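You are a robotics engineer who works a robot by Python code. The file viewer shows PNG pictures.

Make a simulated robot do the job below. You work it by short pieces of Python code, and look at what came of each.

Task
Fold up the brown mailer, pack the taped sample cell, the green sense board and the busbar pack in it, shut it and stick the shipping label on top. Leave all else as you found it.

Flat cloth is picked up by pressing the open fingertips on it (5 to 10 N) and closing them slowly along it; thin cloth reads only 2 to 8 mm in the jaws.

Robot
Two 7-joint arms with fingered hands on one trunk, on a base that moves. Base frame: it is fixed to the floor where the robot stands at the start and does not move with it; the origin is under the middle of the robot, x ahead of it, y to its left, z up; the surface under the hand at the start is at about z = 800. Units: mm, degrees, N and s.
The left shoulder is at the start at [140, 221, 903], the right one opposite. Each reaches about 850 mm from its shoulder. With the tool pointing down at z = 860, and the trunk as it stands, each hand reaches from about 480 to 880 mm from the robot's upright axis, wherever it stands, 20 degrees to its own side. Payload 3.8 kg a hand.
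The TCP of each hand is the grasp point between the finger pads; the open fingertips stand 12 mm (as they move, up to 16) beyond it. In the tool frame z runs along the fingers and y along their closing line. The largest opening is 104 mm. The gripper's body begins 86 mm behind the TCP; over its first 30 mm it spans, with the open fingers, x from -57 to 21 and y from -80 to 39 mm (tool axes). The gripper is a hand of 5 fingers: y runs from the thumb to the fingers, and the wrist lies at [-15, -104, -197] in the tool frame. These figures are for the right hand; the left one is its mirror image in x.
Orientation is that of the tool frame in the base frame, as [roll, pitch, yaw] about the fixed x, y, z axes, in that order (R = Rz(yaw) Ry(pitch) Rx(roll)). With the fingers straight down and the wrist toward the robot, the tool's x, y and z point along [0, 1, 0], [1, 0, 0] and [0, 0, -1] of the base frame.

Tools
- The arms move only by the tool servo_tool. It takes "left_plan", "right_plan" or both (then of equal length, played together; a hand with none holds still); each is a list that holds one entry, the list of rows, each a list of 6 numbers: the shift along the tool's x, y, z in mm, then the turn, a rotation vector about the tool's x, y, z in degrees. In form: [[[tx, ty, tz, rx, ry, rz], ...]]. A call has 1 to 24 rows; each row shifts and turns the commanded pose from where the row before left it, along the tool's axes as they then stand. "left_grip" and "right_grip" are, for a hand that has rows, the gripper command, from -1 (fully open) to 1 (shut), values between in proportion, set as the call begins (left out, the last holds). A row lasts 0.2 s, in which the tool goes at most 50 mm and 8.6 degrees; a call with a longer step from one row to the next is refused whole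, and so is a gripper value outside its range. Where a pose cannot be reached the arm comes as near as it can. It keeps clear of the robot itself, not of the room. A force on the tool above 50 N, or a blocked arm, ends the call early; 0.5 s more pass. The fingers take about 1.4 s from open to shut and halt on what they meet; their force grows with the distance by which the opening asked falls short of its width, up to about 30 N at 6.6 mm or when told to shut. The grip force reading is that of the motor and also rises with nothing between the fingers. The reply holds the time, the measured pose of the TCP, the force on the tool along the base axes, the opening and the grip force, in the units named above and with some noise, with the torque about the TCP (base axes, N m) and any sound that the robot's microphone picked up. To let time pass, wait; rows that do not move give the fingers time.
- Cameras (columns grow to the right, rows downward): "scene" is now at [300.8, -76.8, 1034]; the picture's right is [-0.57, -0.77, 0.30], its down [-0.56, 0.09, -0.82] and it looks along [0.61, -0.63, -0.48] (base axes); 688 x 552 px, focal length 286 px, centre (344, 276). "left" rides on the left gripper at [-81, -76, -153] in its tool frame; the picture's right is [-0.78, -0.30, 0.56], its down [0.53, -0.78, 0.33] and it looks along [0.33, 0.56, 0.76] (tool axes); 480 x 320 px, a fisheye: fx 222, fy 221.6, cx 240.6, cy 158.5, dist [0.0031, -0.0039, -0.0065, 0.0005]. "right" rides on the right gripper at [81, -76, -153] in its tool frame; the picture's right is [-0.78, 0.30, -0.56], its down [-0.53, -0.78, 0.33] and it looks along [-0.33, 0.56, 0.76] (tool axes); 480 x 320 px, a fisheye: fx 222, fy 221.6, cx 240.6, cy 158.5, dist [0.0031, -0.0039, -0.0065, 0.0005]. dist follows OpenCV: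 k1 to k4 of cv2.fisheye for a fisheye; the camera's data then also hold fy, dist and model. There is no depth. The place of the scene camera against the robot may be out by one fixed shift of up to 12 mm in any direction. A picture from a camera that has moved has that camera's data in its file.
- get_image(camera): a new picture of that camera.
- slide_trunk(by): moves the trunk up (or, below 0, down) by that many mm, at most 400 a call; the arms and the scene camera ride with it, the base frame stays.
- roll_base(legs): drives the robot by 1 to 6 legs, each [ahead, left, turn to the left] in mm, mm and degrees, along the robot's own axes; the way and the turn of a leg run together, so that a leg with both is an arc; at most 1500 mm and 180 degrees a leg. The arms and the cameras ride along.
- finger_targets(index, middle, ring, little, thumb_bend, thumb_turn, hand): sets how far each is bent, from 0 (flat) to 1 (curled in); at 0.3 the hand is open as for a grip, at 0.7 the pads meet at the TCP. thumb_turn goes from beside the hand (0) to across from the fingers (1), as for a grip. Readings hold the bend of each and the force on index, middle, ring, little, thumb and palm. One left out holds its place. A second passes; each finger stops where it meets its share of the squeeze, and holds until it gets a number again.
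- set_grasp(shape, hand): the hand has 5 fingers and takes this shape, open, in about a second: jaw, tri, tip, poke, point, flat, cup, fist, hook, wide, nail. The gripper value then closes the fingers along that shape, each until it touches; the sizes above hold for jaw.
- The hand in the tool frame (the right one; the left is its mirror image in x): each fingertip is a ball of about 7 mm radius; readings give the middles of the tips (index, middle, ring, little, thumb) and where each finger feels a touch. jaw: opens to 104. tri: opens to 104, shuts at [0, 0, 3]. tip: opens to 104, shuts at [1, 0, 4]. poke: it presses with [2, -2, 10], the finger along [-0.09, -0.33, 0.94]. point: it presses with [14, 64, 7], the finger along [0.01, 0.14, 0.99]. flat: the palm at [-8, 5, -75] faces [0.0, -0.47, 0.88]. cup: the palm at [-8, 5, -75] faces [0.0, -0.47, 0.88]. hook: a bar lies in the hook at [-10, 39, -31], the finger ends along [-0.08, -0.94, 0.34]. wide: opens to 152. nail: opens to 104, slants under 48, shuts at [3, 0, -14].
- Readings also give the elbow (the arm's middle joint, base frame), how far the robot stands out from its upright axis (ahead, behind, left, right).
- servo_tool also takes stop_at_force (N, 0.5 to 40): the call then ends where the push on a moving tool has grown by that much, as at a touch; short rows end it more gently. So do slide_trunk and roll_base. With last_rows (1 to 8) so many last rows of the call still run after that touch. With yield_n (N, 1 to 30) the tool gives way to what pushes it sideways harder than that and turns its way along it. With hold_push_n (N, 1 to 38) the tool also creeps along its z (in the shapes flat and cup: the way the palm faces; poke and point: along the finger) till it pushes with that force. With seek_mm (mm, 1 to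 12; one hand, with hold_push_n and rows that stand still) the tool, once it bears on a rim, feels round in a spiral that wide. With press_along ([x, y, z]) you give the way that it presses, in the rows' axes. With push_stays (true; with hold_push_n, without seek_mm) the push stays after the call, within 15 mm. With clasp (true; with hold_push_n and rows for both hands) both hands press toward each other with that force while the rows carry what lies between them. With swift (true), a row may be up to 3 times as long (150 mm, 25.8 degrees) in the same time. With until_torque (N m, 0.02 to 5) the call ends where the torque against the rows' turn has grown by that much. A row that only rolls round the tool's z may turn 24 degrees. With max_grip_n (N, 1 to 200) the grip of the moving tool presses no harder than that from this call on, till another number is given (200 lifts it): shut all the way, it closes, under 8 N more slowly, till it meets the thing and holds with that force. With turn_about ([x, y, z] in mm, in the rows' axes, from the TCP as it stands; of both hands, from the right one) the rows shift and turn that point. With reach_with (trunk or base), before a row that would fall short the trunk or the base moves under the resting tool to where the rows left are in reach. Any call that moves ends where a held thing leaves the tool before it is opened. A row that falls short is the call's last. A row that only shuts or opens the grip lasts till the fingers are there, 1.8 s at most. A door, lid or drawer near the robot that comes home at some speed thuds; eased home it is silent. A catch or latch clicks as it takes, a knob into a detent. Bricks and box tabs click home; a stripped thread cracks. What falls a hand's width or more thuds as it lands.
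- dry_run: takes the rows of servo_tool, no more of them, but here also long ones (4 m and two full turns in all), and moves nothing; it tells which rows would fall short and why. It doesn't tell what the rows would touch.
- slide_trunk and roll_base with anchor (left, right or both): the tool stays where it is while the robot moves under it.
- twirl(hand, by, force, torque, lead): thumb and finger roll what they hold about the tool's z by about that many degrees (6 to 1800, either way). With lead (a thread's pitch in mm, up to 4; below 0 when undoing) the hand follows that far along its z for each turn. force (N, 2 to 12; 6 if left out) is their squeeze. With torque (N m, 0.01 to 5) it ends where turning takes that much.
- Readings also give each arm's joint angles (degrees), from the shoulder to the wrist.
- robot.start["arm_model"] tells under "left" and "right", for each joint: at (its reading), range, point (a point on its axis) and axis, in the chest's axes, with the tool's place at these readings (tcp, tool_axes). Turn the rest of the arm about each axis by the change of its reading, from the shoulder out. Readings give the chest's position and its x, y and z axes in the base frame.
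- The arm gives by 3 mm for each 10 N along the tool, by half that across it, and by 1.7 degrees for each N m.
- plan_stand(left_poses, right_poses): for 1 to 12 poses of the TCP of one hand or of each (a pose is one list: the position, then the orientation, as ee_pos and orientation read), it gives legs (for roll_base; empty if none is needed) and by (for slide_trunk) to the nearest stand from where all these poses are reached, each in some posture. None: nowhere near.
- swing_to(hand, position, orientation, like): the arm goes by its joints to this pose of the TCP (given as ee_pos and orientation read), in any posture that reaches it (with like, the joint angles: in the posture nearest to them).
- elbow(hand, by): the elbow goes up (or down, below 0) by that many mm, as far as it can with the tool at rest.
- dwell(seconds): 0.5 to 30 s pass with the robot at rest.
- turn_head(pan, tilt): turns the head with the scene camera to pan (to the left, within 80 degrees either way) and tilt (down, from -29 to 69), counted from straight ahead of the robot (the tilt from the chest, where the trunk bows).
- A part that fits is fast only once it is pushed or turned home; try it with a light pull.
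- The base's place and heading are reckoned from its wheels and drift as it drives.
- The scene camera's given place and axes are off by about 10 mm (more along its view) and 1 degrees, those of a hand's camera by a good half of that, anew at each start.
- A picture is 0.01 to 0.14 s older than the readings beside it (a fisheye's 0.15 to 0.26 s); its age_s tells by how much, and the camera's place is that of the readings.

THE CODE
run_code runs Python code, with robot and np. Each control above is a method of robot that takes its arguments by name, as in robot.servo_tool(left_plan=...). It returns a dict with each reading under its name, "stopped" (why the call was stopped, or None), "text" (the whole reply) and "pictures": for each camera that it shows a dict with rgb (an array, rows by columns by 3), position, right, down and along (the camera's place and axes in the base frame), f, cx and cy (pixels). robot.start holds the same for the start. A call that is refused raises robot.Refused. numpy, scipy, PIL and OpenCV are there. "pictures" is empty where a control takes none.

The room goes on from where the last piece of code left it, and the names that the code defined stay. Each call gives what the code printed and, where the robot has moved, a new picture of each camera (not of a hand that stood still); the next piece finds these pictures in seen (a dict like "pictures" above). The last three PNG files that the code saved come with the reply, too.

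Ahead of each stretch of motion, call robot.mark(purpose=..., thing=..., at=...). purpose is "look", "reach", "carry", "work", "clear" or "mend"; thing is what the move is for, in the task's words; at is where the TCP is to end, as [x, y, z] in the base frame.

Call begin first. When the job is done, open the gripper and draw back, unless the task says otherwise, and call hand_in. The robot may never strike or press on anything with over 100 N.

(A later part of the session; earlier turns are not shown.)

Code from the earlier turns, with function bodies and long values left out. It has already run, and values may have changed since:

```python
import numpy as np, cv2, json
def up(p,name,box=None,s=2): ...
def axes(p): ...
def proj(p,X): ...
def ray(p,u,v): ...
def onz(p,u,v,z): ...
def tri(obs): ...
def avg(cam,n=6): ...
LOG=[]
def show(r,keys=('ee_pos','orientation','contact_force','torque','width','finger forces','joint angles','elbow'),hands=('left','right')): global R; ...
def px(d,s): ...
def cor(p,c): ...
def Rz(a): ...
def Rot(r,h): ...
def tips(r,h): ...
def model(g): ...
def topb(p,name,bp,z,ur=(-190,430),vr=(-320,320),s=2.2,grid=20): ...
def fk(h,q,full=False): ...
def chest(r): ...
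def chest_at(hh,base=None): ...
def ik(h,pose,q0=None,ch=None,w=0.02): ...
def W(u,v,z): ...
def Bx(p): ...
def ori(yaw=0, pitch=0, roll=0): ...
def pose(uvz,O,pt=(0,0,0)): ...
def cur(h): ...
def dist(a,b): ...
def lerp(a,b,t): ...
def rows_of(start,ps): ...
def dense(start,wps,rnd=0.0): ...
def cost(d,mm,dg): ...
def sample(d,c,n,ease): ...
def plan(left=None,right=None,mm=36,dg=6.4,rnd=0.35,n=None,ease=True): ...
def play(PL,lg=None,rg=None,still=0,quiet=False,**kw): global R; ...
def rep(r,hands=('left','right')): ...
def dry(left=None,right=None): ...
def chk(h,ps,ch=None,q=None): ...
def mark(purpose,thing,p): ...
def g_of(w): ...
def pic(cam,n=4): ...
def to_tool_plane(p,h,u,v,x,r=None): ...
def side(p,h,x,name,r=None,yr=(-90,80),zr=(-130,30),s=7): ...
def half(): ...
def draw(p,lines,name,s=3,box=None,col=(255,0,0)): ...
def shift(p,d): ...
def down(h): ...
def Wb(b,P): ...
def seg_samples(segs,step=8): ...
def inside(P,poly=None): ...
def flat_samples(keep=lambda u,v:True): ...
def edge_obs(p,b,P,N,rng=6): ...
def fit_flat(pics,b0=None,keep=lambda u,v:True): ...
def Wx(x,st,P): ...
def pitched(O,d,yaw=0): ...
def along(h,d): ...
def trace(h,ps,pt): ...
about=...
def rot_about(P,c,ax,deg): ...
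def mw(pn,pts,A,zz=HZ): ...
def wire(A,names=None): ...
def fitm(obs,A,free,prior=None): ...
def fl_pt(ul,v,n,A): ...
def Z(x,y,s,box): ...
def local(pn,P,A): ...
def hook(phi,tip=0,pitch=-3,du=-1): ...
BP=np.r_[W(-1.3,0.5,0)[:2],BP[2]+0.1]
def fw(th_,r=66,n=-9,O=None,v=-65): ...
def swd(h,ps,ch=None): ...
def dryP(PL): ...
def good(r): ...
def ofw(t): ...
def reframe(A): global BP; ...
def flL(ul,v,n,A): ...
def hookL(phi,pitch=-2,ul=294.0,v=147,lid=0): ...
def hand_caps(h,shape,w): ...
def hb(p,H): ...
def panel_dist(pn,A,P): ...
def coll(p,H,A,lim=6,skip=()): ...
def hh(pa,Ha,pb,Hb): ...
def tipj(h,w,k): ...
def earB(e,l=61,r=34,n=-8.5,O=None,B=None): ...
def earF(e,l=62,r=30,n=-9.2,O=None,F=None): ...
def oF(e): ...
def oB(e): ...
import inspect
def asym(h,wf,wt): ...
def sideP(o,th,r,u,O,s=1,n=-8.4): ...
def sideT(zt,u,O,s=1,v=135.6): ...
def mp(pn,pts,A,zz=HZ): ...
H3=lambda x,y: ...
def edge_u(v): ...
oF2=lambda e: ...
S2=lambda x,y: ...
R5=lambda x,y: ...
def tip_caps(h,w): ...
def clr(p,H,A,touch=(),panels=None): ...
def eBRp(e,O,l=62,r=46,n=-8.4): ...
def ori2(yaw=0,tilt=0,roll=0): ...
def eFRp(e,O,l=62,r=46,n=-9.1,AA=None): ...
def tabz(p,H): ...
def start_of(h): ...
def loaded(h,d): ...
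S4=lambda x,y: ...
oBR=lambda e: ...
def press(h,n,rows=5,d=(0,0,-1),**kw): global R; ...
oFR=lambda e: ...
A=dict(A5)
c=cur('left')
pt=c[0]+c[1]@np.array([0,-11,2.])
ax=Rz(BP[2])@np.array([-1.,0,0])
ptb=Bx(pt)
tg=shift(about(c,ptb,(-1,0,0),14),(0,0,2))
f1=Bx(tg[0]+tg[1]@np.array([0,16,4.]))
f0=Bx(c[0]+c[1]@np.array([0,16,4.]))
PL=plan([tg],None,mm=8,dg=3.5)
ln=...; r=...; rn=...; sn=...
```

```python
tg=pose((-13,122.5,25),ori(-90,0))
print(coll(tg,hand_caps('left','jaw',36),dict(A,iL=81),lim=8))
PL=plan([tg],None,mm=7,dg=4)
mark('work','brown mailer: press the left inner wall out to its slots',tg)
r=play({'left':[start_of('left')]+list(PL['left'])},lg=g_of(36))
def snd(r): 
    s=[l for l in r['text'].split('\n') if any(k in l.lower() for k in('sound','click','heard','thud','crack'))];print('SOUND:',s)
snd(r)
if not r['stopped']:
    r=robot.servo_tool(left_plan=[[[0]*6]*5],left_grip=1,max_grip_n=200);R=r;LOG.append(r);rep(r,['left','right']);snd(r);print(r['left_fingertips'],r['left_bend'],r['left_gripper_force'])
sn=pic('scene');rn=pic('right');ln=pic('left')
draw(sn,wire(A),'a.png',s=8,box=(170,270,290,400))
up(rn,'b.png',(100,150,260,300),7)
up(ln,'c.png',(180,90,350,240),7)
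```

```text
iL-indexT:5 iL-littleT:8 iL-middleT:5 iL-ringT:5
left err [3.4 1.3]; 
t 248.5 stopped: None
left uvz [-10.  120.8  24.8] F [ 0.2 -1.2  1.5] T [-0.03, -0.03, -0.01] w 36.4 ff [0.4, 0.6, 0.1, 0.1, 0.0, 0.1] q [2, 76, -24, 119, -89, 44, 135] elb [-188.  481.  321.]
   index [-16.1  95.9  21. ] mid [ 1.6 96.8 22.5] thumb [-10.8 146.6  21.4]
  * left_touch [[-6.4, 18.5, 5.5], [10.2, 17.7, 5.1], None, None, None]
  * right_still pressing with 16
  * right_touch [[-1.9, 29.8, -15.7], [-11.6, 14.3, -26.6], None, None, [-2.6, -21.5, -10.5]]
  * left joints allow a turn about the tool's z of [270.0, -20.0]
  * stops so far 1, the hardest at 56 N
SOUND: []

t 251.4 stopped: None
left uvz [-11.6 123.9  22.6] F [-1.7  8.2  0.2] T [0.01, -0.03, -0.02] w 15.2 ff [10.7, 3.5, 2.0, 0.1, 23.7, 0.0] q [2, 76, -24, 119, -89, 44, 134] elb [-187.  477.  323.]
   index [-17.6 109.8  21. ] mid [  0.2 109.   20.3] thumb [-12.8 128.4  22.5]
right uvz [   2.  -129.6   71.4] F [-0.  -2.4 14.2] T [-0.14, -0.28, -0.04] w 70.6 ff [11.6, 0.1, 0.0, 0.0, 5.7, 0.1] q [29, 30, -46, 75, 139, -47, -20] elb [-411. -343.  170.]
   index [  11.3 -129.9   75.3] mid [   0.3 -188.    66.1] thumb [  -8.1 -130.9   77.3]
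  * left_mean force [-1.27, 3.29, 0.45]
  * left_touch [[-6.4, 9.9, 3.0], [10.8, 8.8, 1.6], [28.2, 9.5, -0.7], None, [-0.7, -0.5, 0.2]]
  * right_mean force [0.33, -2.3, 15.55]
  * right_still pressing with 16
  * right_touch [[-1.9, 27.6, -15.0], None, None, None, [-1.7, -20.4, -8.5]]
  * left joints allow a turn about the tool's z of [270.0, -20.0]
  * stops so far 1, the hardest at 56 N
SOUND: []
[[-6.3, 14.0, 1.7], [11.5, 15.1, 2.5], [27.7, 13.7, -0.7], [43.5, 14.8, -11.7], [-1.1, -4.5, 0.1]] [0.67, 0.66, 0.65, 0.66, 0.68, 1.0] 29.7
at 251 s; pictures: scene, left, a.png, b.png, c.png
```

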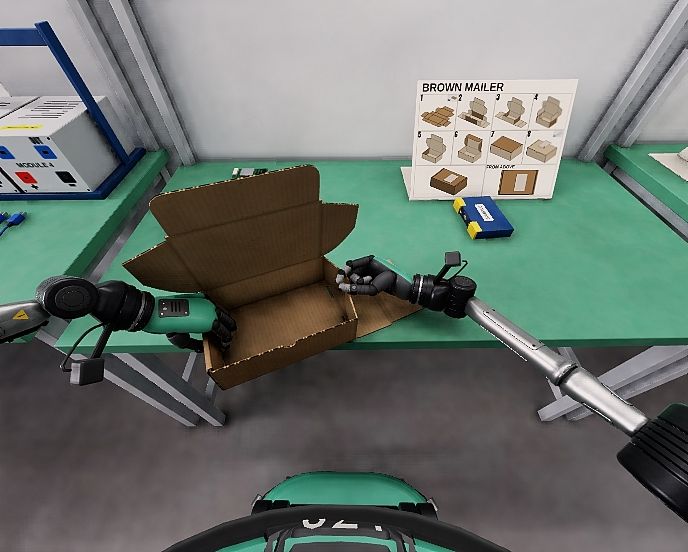

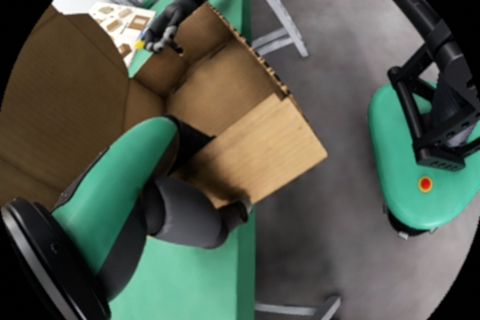

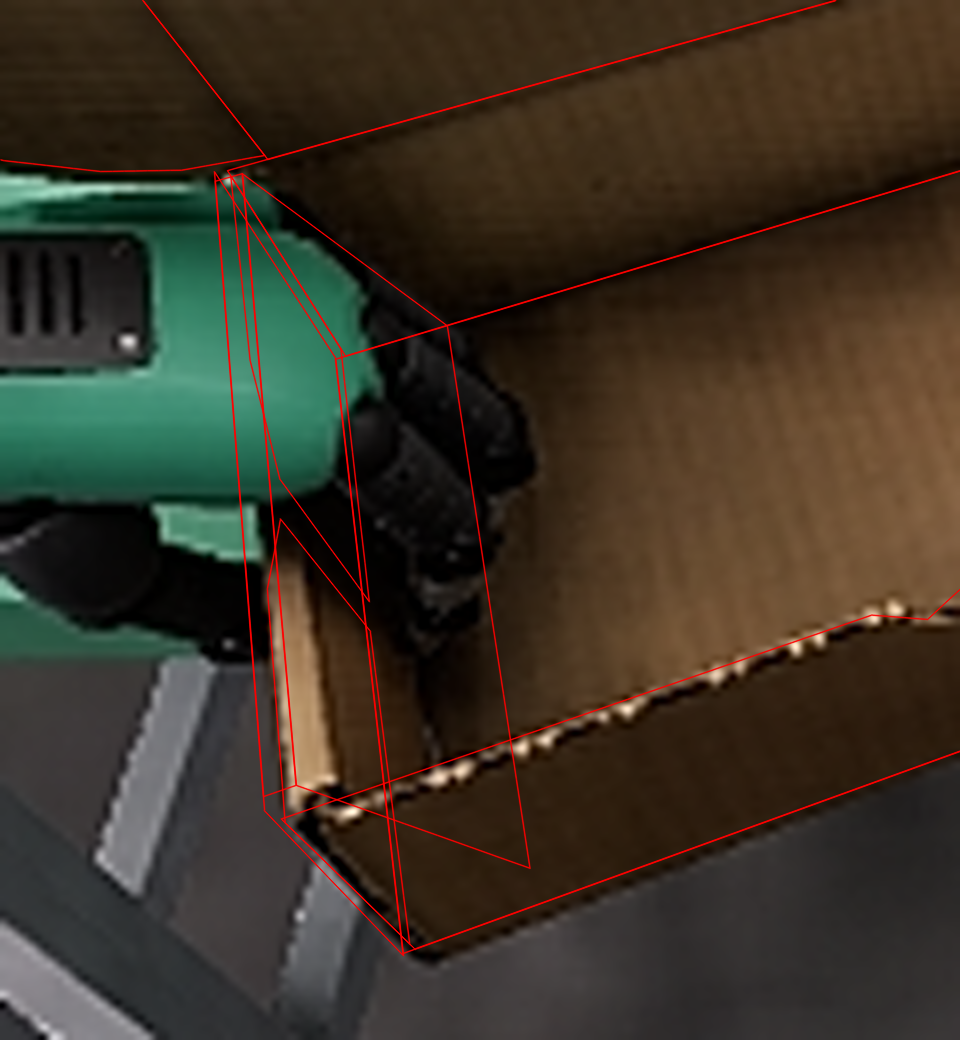

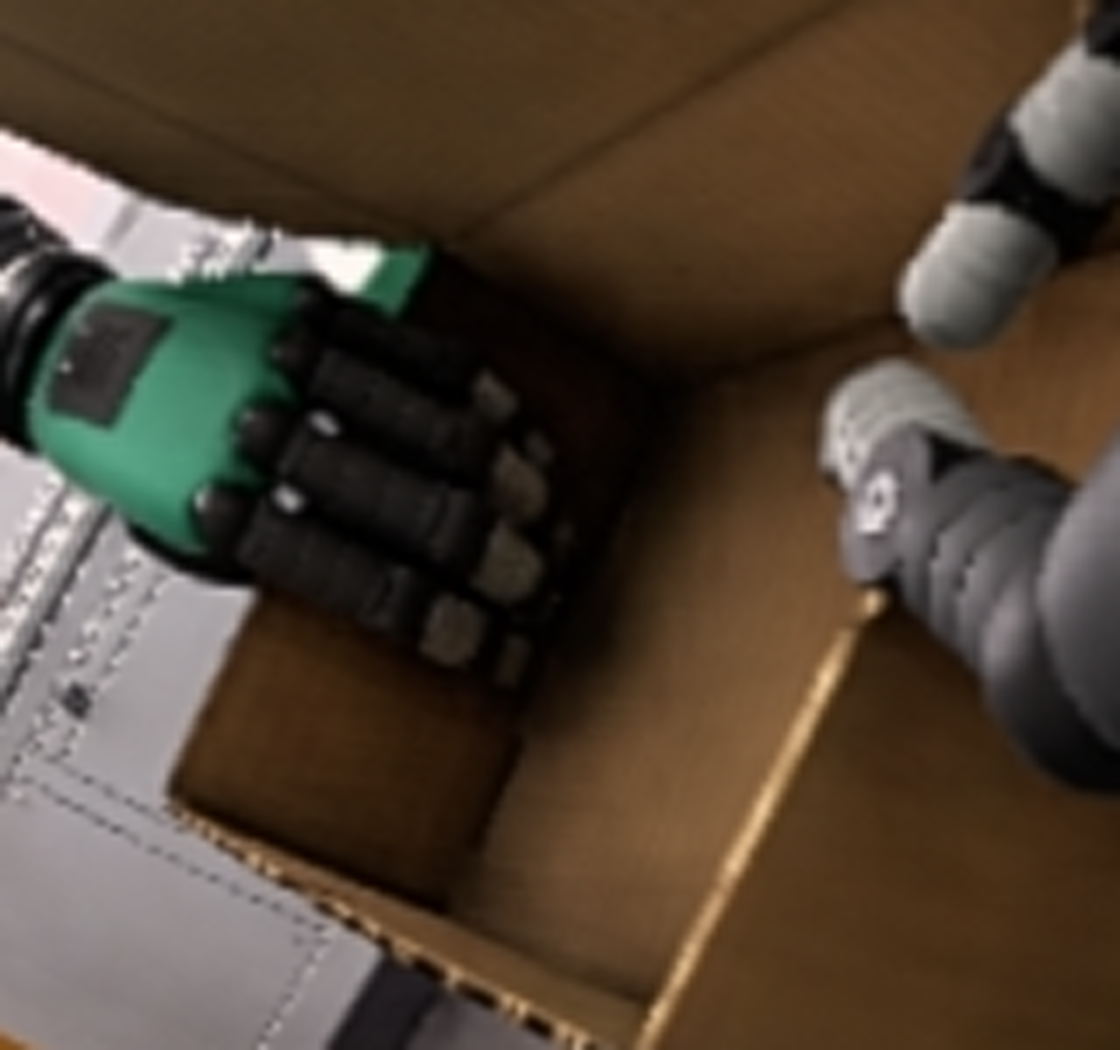

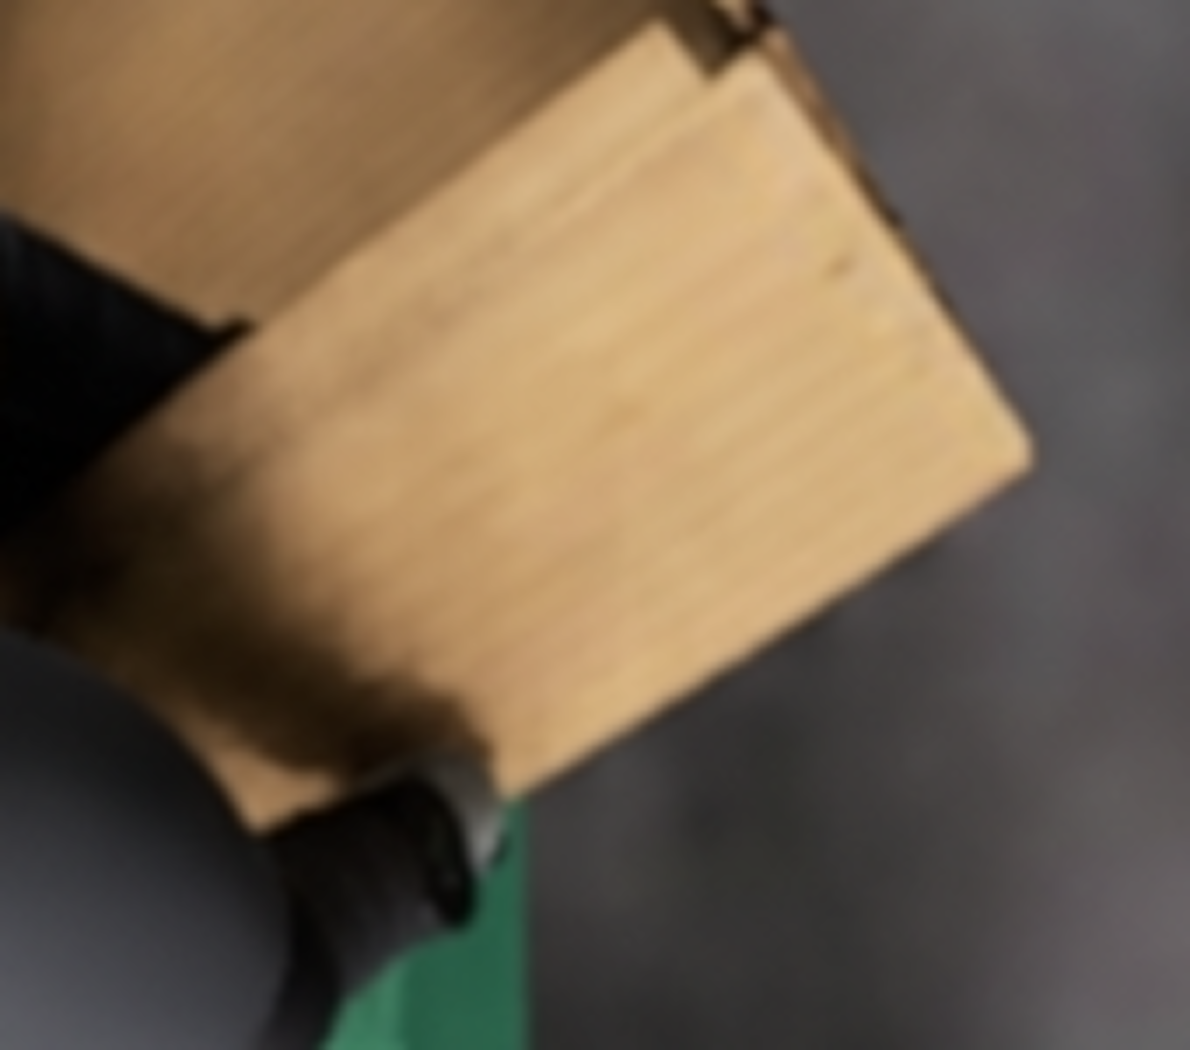

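```python
c=cur('left');ptb=Bx(c[0]+c[1]@np.array([0,-1,1.]))
tg=shift(about(c,ptb,(-1,0,0),-10),(0,1.5,0))
PL=plan([tg],None,mm=8,dg=2.6)
if dryP(PL):
    mark('work','brown mailer: press the left tabs into their slots',tg)
    r=play(PL,still=3,hold_push_n=12,press_along=down('left'));rep(r,['right']);snd(r);print(r['left_fingertips'])
    sn=pic('scene');rn=pic('right');ln=pic('left')
    up(sn,'a.png',(170,270,290,400),8)
    up(rn,'b.png',(100,150,260,300),7)
    up(ln,'c.png',(180,60,350,240),6)
```

```text
4 rows; every row is in reach
left shoulder-wrist 359 363; 
left err [4.3 0.6]; 
t 253.1 stopped: None
left uvz [-12.9 121.9  20.1] F [-0.8  4.8 10.6] T [-0.14, -0.02, -0.03] w 14.9 ff [12.8, 4.5, 2.3, 0.0, 24.5, 0.1] q [11, 70, -29, 120, -104, 57, 146] elb [-177.  464.  293.]
   index [-19.3 109.6  16. ] mid [ -1.8 108.6  16.9] thumb [-13.9 126.7  20. ]
  * left_mean force [-3.44, 3.9, 12.84]
  * left_touch [[-6.7, 8.4, 2.9], [11.4, 9.0, 1.5], [27.3, 9.0, 0.1], None, [-1.2, -1.0, -0.3]]
  * right_mean force [1.22, -1.71, 15.44]
  * right_still pressing with 16
  * right_touch [[-1.5, 29.3, -15.1], None, None, None, [-2.2, -18.4, -9.1]]
  * left joints allow a turn about the tool's z of [340.0, -40.0]
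  * stops so far 1, the hardest at 56 N

t 253.1 stopped: None
right uvz [   1.5 -129.7   71.6] F [ 0.1 -3.1 15.3] T [-0.13, -0.24, -0.04] w 70.6 ff [11.4, 0.0, 0.0, 0.0, 5.6, 0.0] q [29, 30, -46, 75, 139, -47, -20] elb [-414. -346.  171.]
   index [  12.4 -130.3   75.2] mid [  -0.1 -188.2   66.4] thumb [  -7.8 -130.9   76.4]
  * left_mean force [-3.44, 3.9, 12.84]
  * left_touch [[-6.7, 8.4, 2.9], [11.4, 9.0, 1.5], [27.3, 9.0, 0.1], None, [-1.2, -1.0, -0.3]]
  * right_mean force [1.22, -1.71, 15.44]
  * right_still pressing with 16
  * right_touch [[-1.5, 29.3, -15.1], None, None, None, [-2.2, -18.4, -9.1]]
  * left joints allow a turn about the tool's z of [340.0, -40.0]
  * stops so far 1, the hardest at 56 N
SOUND: []
[[-6.6, 12.7, 2.1], [10.9, 13.8, 1.1], [27.2, 12.4, -1.1], [42.3, 15.9, -11.5], [-0.9, -4.8, 0.9]]
at 253 s; pictures: scene, left, a.png, b.png, c.png
```

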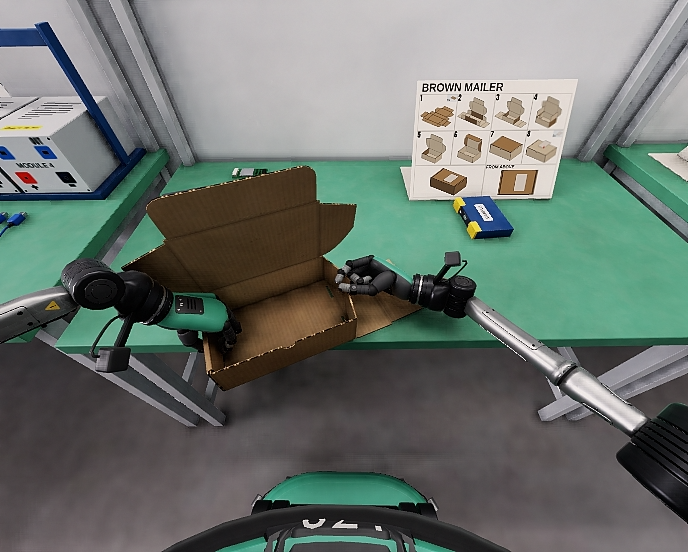

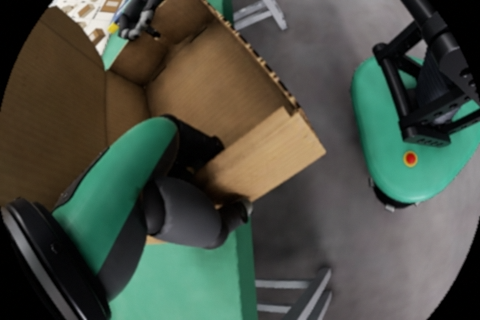

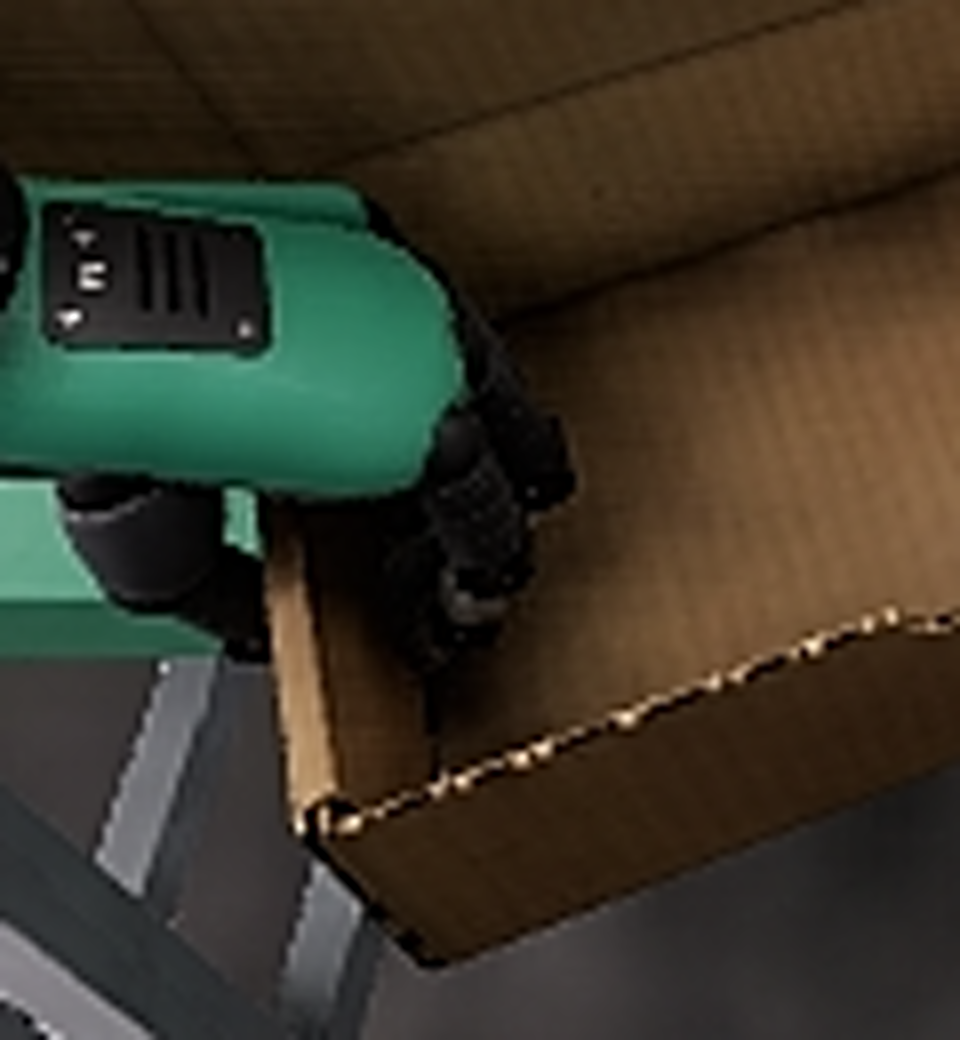

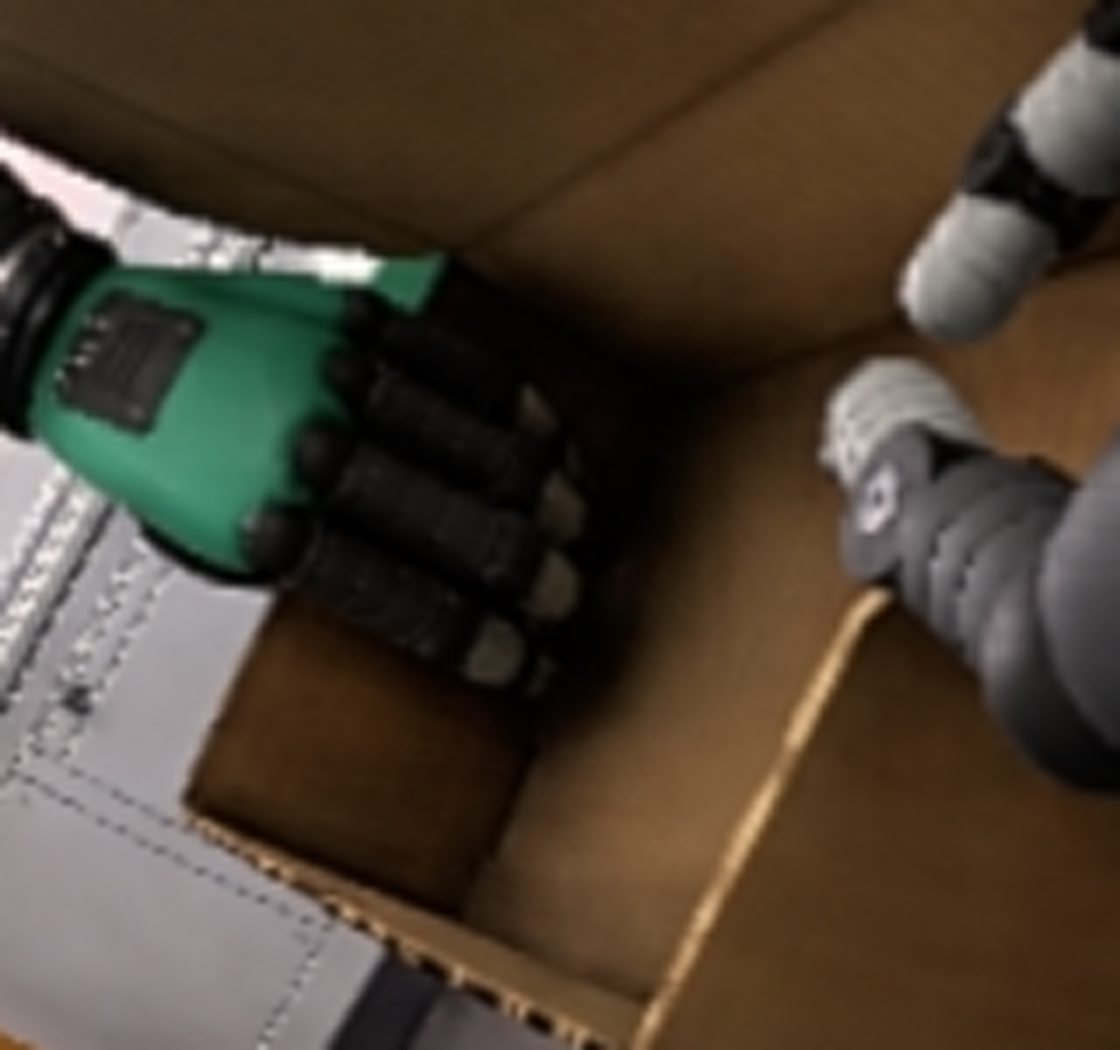

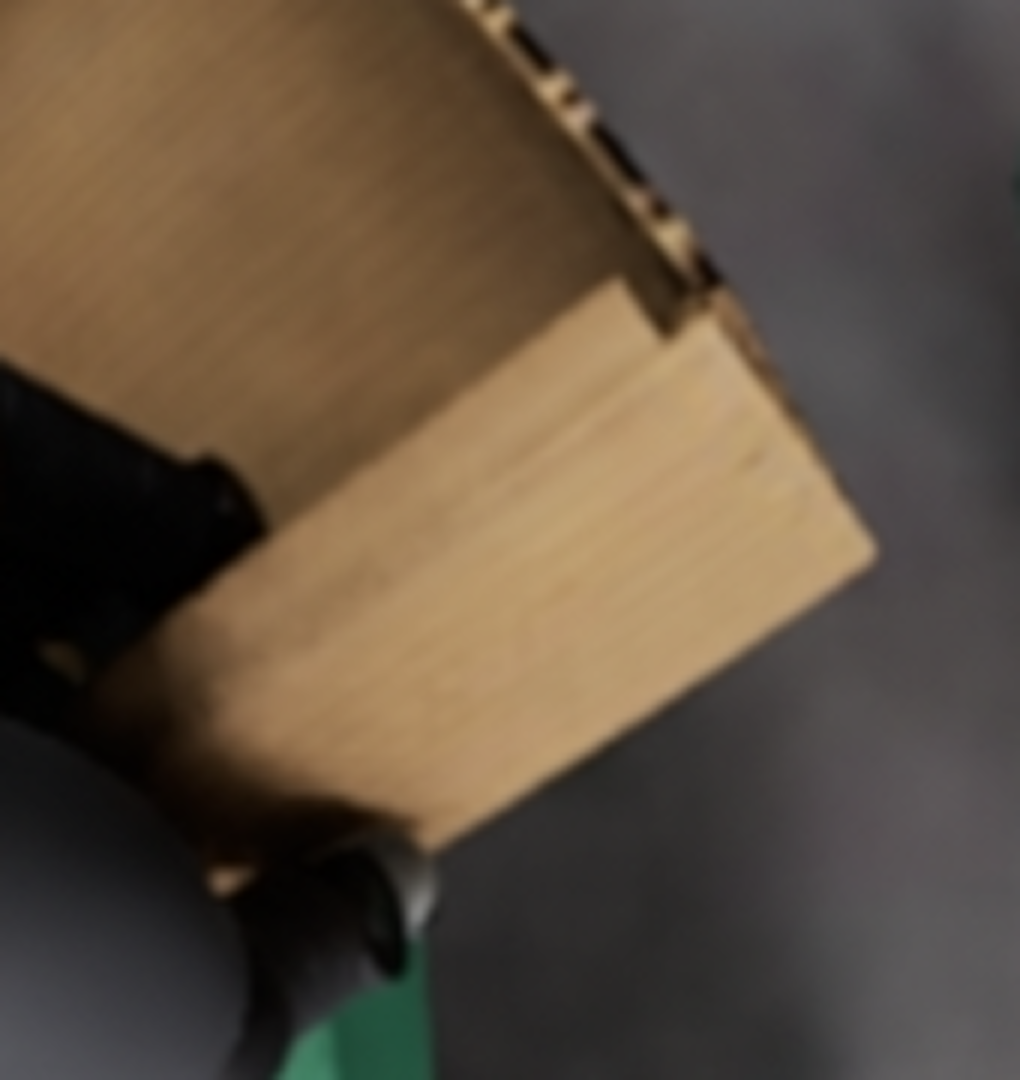

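```python
loaded('left',(0,-0.7,-3.6))
tg=pose((-11,121.5,19),ori(-90,8))
PL=plan([tg],None,mm=8,dg=4.5)
if dryP(PL):
    mark('work','brown mailer: press the top of the left wall down',pose((-11,121.5,12),ori(-90,8)))
    r=play(PL,max_grip_n=6);snd(r)
    if not r['stopped']:
        r=robot.servo_tool(left_plan=[[[0]*6]*7],hold_push_n=24,press_along=down('left'));R=r;LOG.append(r);rep(r,['left','right']);snd(r);print(r['left_fingertips'])
    sn=pic('scene');rn=pic('right');ln=pic('left')
    up(sn,'a.png',(170,270,290,400),8)
    up(rn,'b.png',(100,150,260,300),7)
    up(ln,'c.png',(180,60,350,240),6)
```

```text
4 rows; every row is in reach
left shoulder-wrist 366 381; 
left err [3.2 0.8]; 
t 254.4 stopped: None
left uvz [-11.3 124.5  17.9] F [-2.6  2.1  1.1] T [-0.02, -0.02, -0.01] w 15.0 ff [0.7, 0.5, 0.2, 0.0, 3.4, 0.1] q [-5, 77, -20, 116, -75, 39, 119] elb [-195.  483.  324.]
   index [-17.9 109.2  17.1] mid [ -0.7 110.4  18.6] thumb [-12.  130.5  15.8]
  * left_touch [[-6.1, 9.0, 2.7], [9.8, 9.2, 0.8], None, None, [0.4, 0.4, 1.9]]
  * right_still pressing with 16
  * right_touch [[-1.7, 28.9, -14.7], None, None, None, [-1.6, -20.0, -8.8]]
  * left joints allow a turn about the tool's z of [260.0, -20.0]
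  * stops so far 1, the hardest at 56 N
SOUND: []

t 256.0 stopped: None
left uvz [ -9.2 121.5  11.6] F [-2.2  4.2 24.4] T [-0.31, 0.07, -0.06] w 15.0 ff [18.4, 2.3, 0.1, 0.6, 6.5, 0.1] q [-4, 75, -21, 114, -75, 39, 117] elb [-195.  479.  316.]
   index [-15.3 107.2  10.5] mid [  2.4 105.9  11. ] thumb [ -9.2 130.    8.3]
right uvz [   2.2 -128.3   70.8] F [ 0.8 -1.8 15.4] T [-0.14, -0.24, -0.06] w 70.6 ff [9.9, 0.1, 0.1, 0.1, 6.6, 0.1] q [29, 30, -46, 74, 139, -47, -20] elb [-415. -345.  170.]
   index [  14.2 -128.9   73.7] mid [   0.5 -186.7   65.4] thumb [  -6.4 -130.2   76.6]
  * left_mean force [-2.56, 2.99, 15.94]
  * left_touch [[-10.0, 12.6, 9.9], [8.1, 13.1, 10.4], None, [48.3, 15.1, -66.9], [1.8, -3.4, 2.9]]
  * right_mean force [1.43, -1.83, 15.19]
  * right_still pressing with 16
  * right_touch [[-1.9, 29.3, -14.9], None, None, None, [-1.7, -19.7, -9.0]]
  * left joints allow a turn about the tool's z of [250.0, -30.0]
  * stops so far 1, the hardest at 56 N
SOUND: []
[[-6.2, 14.0, 3.3], [11.4, 15.5, 2.9], [27.7, 14.7, 0.2], [42.3, 15.9, -11.5], [0.0, -8.9, 2.0]]
at 256 s; pictures: scene, left, a.png, b.png, c.png
```

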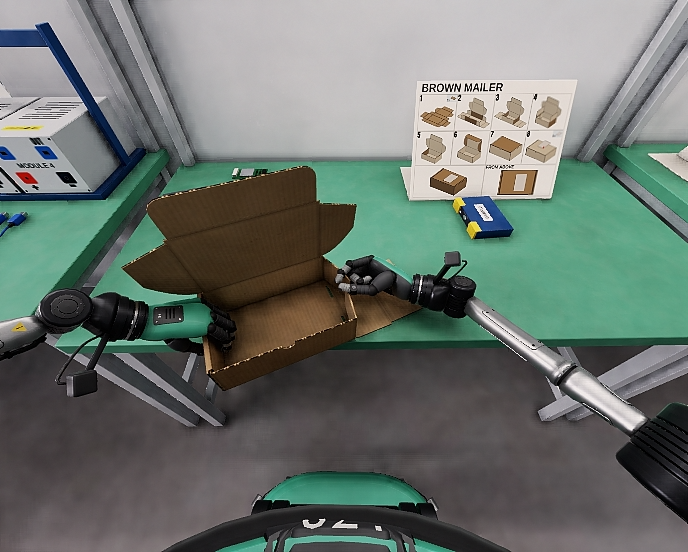

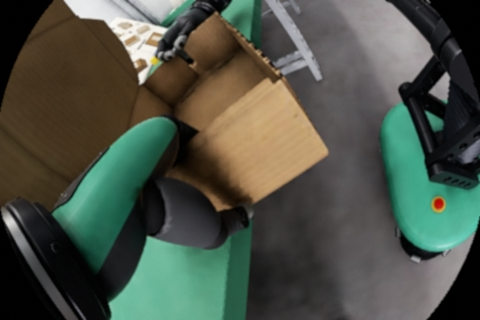

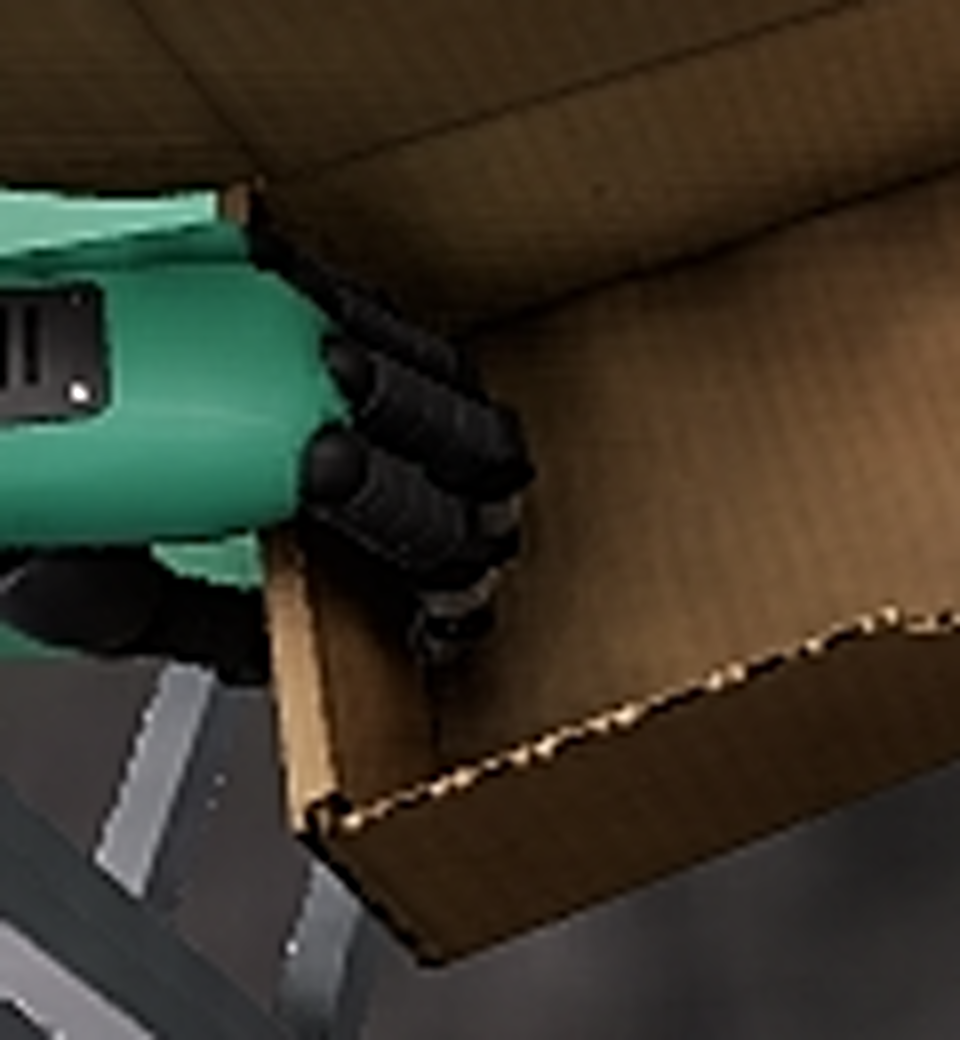

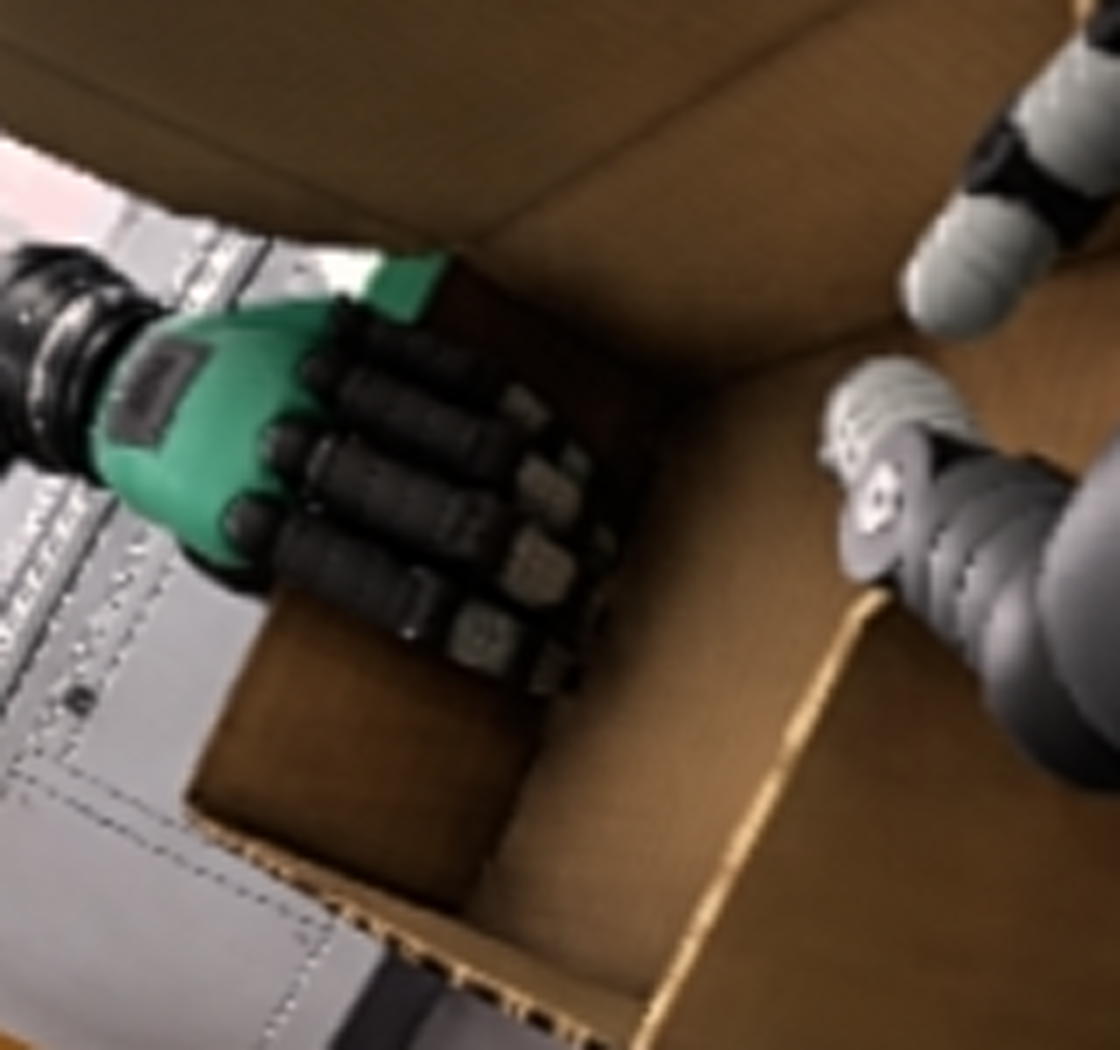

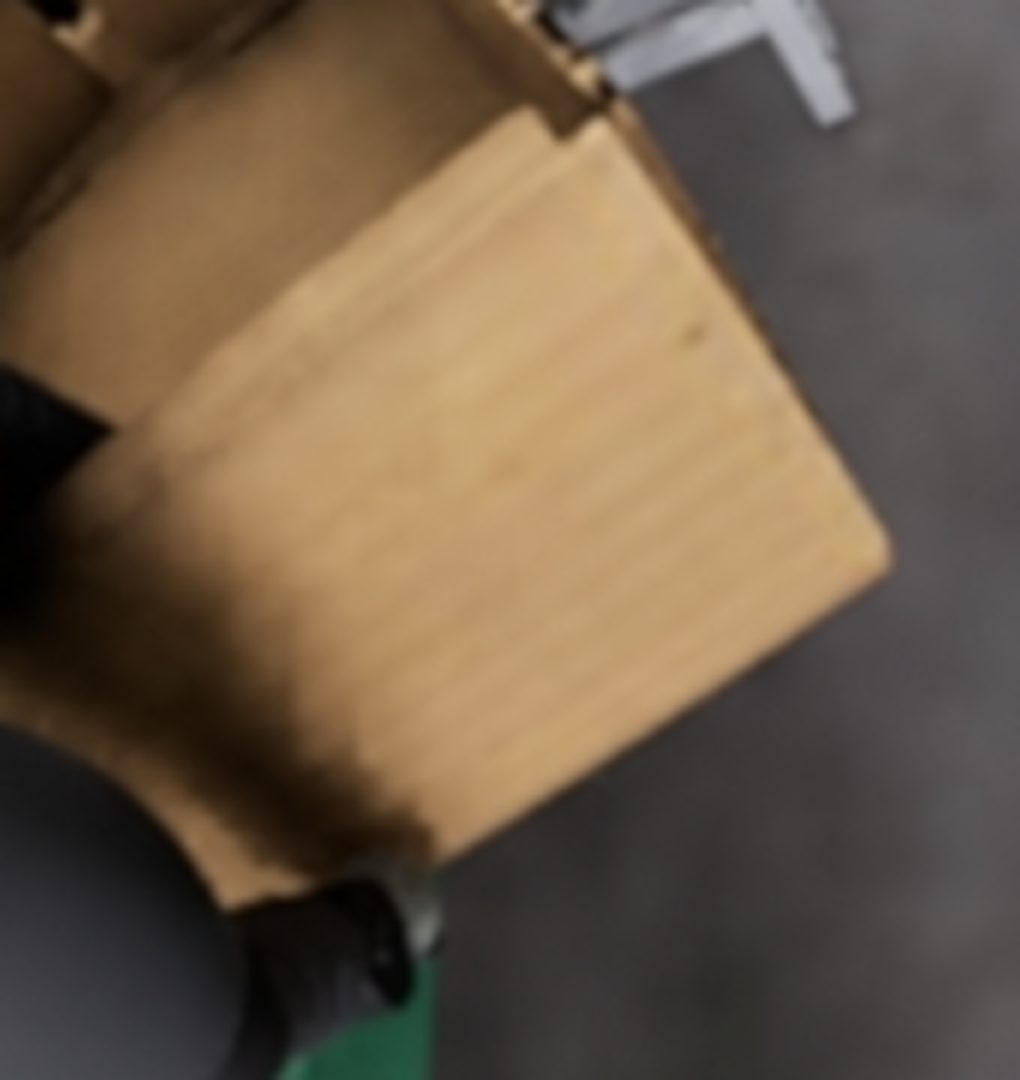

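```python
from PIL import Image
def zoom(p,name,box,s,gain=1.0,gam=1.0,lines=None):
    im=np.clip((np.asarray(p['rgb'],float)/255*gain),0,1)**gam
    I=Image.fromarray((im*255).astype('uint8')).crop(box).resize(((box[2]-box[0])*s,(box[3]-box[1])*s),Image.BICUBIC);I.save(name)
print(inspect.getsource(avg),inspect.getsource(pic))
print(set(k for r_ in LOG[-12:] for k in r_.keys()))
zoom(rn,'a.png',(145,225,205,295),16,2.6,0.8)
zoom(sn,'b.png',(195,330,245,395),18,2.0,0.8)
zoom(ln,'c.png',(250,60,310,110),18,1.2,1)
```

```text
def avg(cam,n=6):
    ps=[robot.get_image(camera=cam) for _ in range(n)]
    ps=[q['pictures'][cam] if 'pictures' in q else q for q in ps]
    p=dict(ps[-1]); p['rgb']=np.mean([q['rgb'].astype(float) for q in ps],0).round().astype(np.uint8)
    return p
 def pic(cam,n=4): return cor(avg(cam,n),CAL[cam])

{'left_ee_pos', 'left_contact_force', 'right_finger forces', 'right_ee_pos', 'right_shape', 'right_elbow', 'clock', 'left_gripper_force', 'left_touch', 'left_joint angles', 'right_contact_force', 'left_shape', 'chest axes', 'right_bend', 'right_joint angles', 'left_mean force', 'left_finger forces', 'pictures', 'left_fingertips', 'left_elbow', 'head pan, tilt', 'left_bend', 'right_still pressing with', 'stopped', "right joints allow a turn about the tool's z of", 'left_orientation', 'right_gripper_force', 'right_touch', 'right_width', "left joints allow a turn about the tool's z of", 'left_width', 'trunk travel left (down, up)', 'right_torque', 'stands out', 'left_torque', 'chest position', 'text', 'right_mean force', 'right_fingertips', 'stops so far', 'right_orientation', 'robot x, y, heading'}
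at 256 s; pictures: a.png, b.png, c.png
```

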